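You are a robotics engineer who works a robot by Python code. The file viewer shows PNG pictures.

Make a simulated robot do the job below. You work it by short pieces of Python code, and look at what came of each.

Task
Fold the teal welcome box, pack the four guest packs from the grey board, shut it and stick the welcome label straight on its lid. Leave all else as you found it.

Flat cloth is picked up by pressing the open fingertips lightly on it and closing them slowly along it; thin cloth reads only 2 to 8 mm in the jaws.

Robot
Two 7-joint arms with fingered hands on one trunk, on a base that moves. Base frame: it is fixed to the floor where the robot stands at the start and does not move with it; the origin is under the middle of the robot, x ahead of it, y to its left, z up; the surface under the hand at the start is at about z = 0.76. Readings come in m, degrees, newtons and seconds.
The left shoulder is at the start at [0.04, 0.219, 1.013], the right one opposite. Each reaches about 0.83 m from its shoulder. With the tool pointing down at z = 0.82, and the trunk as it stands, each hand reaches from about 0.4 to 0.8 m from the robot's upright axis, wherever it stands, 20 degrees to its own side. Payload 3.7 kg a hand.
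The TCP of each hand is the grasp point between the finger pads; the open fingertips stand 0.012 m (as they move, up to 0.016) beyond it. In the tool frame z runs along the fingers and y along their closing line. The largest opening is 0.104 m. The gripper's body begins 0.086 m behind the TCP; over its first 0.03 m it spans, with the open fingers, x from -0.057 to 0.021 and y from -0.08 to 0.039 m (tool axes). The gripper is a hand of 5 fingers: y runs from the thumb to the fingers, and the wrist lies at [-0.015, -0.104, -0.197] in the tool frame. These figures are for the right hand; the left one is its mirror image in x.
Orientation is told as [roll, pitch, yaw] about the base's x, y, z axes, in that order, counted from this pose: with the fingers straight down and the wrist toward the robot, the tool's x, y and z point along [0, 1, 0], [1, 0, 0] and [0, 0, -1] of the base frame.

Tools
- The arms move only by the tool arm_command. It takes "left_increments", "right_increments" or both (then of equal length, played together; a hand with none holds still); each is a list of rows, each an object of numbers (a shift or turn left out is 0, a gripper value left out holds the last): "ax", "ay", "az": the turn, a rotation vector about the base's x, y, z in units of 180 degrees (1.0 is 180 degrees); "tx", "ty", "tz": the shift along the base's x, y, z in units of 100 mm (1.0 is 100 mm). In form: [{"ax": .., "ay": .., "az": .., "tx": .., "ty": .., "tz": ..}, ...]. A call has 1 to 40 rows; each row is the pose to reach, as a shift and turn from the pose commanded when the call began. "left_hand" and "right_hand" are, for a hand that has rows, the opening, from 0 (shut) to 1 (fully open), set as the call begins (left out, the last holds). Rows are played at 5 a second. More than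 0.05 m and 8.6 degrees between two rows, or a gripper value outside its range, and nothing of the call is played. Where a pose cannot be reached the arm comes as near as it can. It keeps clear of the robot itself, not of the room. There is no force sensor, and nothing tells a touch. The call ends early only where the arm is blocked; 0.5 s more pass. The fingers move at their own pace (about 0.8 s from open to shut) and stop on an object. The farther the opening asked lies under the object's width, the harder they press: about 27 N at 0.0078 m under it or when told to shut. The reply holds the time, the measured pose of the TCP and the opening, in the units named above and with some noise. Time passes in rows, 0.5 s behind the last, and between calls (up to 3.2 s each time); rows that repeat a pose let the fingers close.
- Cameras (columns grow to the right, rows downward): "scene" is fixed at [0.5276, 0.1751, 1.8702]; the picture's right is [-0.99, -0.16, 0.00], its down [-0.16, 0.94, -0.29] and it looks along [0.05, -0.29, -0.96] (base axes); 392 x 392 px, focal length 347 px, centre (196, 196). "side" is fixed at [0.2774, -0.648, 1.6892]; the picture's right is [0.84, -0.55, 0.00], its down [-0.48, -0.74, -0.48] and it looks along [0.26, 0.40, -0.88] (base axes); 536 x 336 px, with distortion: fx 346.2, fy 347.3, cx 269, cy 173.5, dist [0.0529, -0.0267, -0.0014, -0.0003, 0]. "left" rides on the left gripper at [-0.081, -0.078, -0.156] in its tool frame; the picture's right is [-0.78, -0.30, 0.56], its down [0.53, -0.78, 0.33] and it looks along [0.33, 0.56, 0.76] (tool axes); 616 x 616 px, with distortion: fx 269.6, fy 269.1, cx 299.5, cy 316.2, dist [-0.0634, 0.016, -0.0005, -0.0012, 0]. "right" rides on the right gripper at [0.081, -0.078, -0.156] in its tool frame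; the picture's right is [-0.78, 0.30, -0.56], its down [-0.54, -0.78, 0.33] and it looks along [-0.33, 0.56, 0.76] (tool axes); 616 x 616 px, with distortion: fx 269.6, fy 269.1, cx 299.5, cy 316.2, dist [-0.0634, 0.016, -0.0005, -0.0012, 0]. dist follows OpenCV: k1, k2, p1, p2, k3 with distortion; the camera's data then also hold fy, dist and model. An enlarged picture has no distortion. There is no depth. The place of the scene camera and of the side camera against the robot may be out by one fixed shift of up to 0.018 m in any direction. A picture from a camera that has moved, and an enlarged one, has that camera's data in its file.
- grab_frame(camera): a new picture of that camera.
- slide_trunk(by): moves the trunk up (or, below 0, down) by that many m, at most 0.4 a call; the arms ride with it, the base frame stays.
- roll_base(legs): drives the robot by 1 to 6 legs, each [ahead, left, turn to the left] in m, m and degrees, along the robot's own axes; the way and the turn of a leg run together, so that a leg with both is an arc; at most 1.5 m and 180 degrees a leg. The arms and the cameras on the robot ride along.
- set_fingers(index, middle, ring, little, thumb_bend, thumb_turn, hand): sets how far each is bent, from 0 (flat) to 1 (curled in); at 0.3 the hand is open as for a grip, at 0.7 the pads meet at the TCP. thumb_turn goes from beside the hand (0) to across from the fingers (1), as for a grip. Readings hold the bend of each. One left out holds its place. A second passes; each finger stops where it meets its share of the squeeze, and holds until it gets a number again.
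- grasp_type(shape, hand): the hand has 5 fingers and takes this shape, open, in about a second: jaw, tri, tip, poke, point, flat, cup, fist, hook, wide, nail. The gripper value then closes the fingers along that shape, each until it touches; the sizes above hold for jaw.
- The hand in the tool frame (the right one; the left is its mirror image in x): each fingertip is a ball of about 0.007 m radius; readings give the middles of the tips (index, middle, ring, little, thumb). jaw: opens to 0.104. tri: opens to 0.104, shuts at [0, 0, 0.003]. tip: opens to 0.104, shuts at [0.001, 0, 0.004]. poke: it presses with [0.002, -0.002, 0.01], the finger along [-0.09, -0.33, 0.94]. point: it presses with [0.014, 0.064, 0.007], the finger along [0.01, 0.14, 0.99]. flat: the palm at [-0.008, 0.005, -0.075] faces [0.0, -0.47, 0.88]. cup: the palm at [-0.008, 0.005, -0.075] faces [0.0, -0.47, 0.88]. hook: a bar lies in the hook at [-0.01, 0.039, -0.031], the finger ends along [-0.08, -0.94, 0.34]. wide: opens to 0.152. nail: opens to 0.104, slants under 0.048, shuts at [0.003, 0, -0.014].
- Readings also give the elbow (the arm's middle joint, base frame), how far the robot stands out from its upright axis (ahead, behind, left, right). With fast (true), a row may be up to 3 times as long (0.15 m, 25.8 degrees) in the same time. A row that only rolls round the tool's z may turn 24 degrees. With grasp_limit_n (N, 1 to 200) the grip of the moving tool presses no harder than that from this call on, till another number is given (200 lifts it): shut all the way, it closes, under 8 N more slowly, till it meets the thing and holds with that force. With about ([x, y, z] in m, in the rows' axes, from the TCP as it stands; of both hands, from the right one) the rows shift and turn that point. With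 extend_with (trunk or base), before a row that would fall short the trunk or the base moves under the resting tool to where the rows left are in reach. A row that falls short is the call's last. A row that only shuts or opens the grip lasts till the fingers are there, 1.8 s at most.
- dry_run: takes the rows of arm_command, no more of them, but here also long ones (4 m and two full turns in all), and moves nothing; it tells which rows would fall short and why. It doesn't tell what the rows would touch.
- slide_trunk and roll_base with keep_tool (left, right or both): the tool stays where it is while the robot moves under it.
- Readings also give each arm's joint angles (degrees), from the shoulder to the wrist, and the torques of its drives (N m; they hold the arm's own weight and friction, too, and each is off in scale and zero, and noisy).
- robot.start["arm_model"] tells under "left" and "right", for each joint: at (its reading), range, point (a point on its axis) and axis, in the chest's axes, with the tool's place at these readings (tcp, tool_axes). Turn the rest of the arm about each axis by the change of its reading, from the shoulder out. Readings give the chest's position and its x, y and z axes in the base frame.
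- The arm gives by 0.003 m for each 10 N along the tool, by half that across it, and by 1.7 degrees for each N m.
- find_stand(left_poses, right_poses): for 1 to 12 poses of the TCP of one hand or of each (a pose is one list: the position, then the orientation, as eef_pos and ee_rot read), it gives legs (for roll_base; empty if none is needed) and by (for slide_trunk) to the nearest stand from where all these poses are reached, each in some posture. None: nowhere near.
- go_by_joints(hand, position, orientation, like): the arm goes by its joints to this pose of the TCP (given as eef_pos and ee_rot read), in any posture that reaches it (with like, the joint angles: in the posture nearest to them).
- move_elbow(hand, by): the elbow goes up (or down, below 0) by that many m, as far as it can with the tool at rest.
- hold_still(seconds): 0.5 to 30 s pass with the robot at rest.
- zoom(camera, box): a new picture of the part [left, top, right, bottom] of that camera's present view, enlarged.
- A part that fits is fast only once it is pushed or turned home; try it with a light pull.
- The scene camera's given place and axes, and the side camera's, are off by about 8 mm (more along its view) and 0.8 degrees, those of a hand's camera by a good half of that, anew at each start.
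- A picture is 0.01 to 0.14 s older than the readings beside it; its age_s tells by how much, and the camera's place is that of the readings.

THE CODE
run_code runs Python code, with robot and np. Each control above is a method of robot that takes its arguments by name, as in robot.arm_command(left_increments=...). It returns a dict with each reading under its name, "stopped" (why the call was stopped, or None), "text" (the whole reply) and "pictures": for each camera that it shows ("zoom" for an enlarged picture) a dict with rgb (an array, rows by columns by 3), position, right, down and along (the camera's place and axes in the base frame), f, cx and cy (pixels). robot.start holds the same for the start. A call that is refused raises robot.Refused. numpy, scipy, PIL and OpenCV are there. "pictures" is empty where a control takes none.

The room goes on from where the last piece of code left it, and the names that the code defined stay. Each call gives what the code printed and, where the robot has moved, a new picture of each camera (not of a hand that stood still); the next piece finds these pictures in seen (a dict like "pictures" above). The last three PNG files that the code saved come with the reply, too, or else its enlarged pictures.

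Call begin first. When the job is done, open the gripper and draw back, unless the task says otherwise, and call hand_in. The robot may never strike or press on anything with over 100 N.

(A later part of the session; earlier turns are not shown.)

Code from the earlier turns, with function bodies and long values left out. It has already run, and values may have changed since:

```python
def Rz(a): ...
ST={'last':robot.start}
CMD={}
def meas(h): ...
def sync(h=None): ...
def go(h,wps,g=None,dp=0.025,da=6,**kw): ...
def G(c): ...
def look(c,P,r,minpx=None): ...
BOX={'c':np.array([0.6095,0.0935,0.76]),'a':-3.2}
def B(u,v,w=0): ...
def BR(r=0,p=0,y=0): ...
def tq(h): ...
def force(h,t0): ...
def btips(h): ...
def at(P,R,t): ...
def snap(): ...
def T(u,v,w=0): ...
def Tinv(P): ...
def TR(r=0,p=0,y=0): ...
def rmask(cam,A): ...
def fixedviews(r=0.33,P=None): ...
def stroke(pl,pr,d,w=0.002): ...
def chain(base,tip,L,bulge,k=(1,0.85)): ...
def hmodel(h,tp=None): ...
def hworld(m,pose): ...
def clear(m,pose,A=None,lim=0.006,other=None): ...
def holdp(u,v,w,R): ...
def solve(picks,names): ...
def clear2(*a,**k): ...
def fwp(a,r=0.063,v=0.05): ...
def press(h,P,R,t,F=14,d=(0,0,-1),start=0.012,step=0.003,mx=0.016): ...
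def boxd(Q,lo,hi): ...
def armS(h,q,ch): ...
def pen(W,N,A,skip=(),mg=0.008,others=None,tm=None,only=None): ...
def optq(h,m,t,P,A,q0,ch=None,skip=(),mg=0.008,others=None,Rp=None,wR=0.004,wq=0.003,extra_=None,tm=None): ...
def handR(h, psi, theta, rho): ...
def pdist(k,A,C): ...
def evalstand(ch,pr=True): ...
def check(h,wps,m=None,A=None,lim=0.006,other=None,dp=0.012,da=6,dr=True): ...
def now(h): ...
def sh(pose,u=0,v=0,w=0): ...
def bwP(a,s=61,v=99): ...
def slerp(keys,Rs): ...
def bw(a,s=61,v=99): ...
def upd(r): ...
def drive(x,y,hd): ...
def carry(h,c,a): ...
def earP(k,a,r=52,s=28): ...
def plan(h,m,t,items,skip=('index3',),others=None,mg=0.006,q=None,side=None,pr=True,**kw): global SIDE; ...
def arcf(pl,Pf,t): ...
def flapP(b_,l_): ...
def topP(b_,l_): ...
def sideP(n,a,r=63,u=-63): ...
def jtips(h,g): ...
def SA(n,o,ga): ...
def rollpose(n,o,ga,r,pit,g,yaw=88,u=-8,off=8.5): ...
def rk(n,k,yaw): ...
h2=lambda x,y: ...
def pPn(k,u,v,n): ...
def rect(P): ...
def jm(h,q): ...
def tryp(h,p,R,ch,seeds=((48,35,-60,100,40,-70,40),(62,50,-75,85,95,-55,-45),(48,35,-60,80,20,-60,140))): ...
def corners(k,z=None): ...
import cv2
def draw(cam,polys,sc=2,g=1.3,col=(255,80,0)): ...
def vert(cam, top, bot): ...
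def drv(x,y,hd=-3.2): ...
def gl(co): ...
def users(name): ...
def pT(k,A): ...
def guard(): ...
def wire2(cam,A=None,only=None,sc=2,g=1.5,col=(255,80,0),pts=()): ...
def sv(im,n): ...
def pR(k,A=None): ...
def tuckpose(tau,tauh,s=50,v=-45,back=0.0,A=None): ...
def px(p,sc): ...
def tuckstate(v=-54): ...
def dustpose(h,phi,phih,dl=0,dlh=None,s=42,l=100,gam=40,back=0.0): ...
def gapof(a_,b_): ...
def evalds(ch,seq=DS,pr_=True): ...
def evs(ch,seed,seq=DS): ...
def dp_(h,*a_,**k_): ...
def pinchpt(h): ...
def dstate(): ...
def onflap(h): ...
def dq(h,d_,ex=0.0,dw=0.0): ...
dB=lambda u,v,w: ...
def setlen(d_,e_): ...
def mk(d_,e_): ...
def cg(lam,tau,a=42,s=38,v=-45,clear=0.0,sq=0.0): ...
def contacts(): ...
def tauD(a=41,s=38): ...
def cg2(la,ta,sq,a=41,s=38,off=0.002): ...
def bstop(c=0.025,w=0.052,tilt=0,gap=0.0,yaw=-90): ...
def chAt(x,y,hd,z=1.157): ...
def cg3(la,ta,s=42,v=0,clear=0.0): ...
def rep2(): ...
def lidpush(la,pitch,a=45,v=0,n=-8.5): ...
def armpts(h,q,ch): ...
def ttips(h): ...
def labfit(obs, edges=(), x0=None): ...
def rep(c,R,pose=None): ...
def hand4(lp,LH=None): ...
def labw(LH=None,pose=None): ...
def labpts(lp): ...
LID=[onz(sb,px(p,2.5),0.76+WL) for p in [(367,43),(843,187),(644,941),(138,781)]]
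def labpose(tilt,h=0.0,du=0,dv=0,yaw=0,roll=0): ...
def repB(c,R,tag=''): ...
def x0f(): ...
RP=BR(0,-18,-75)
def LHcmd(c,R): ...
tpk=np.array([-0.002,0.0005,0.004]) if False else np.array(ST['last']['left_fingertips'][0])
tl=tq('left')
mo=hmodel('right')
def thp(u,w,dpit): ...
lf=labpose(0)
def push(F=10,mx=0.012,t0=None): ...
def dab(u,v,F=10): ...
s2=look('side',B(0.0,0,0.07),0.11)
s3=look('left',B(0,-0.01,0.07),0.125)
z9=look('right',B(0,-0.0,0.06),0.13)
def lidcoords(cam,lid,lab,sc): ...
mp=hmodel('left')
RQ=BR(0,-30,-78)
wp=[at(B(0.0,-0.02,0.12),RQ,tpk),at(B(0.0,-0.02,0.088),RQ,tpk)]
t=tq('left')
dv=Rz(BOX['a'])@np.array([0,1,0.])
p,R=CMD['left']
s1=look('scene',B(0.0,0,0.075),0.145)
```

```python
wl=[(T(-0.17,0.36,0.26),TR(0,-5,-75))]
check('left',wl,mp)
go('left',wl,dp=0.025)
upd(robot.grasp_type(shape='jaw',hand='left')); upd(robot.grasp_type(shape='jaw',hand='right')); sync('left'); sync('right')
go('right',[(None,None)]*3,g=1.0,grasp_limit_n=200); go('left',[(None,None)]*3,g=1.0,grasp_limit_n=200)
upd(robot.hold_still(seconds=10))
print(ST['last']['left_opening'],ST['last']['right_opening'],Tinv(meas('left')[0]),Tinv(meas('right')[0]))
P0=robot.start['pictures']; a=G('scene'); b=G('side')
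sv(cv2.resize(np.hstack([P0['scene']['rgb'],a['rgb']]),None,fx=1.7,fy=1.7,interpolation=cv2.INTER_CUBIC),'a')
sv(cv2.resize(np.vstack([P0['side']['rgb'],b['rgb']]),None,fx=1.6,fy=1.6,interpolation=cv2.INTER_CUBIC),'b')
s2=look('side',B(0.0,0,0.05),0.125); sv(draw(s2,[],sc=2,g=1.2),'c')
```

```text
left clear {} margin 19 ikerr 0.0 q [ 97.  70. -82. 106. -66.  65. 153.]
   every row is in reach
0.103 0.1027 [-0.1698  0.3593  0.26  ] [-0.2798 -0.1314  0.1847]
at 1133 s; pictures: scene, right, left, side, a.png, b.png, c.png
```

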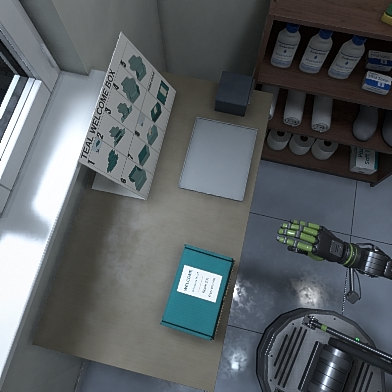

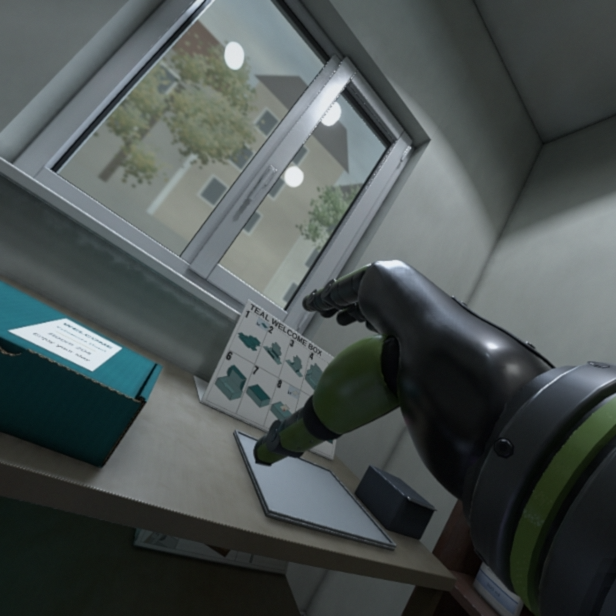

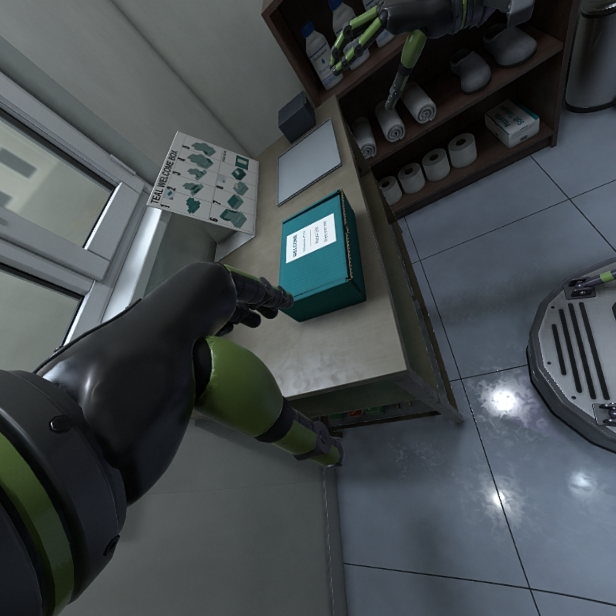

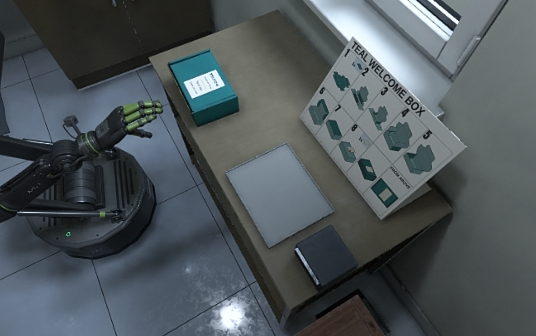

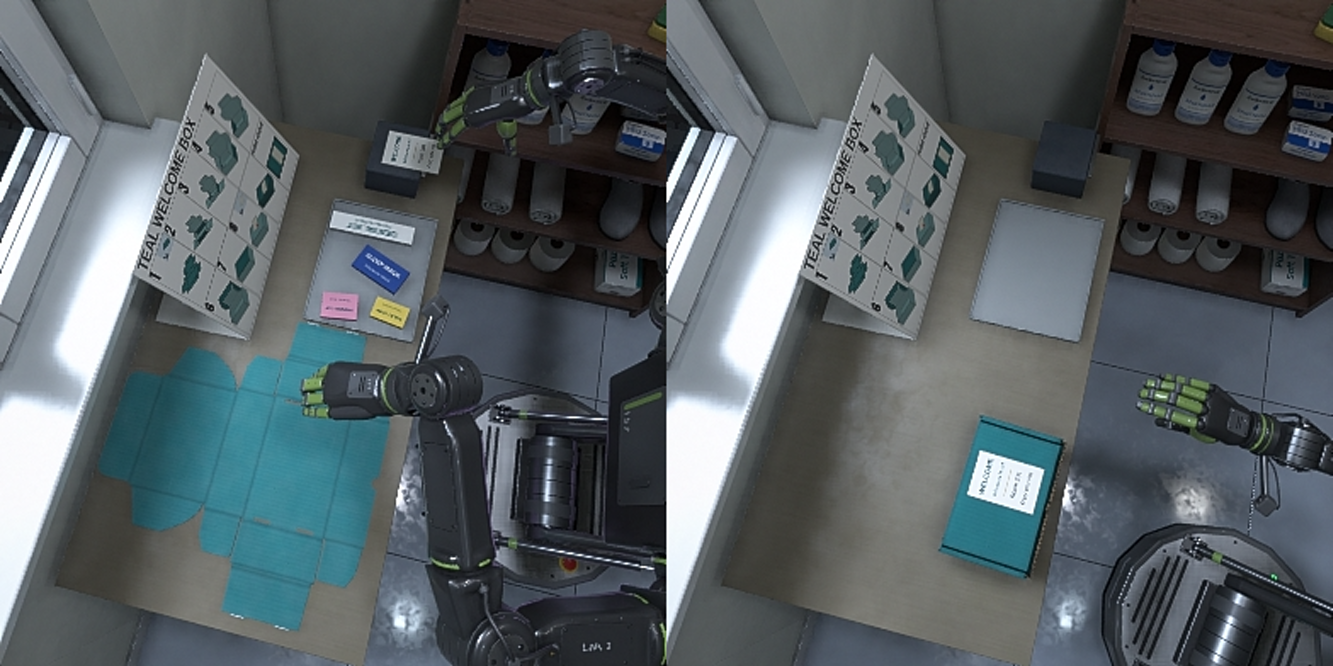

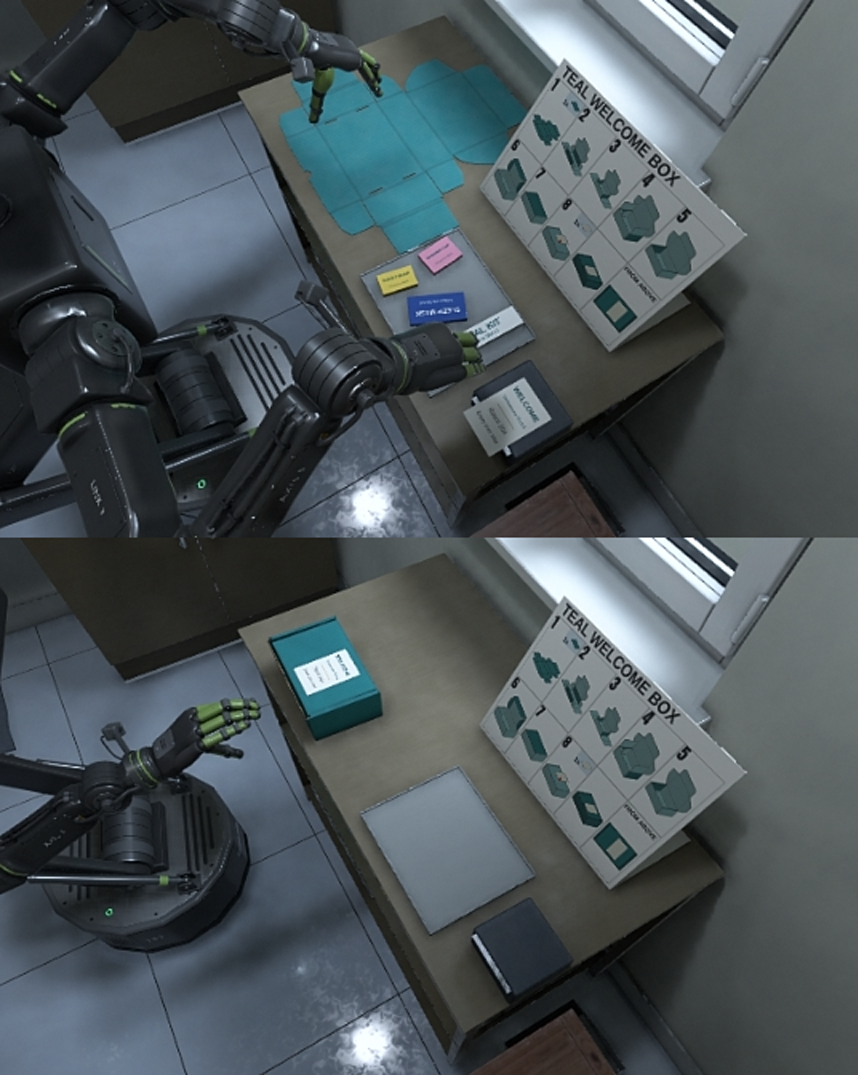

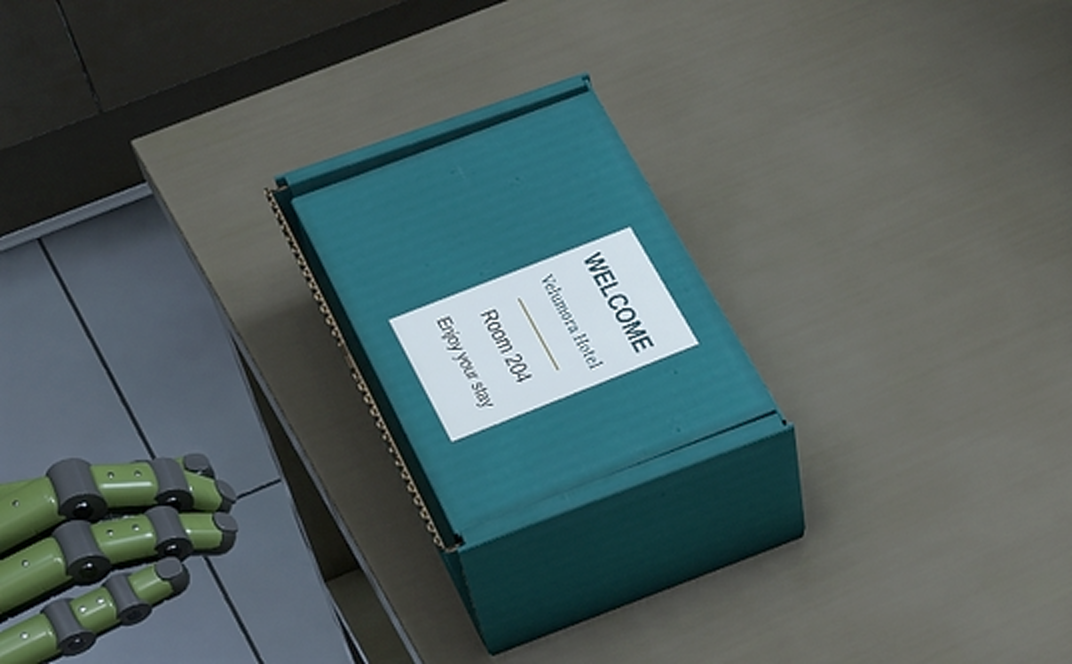

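Request:
hand_in()

```text
Handed in.
```

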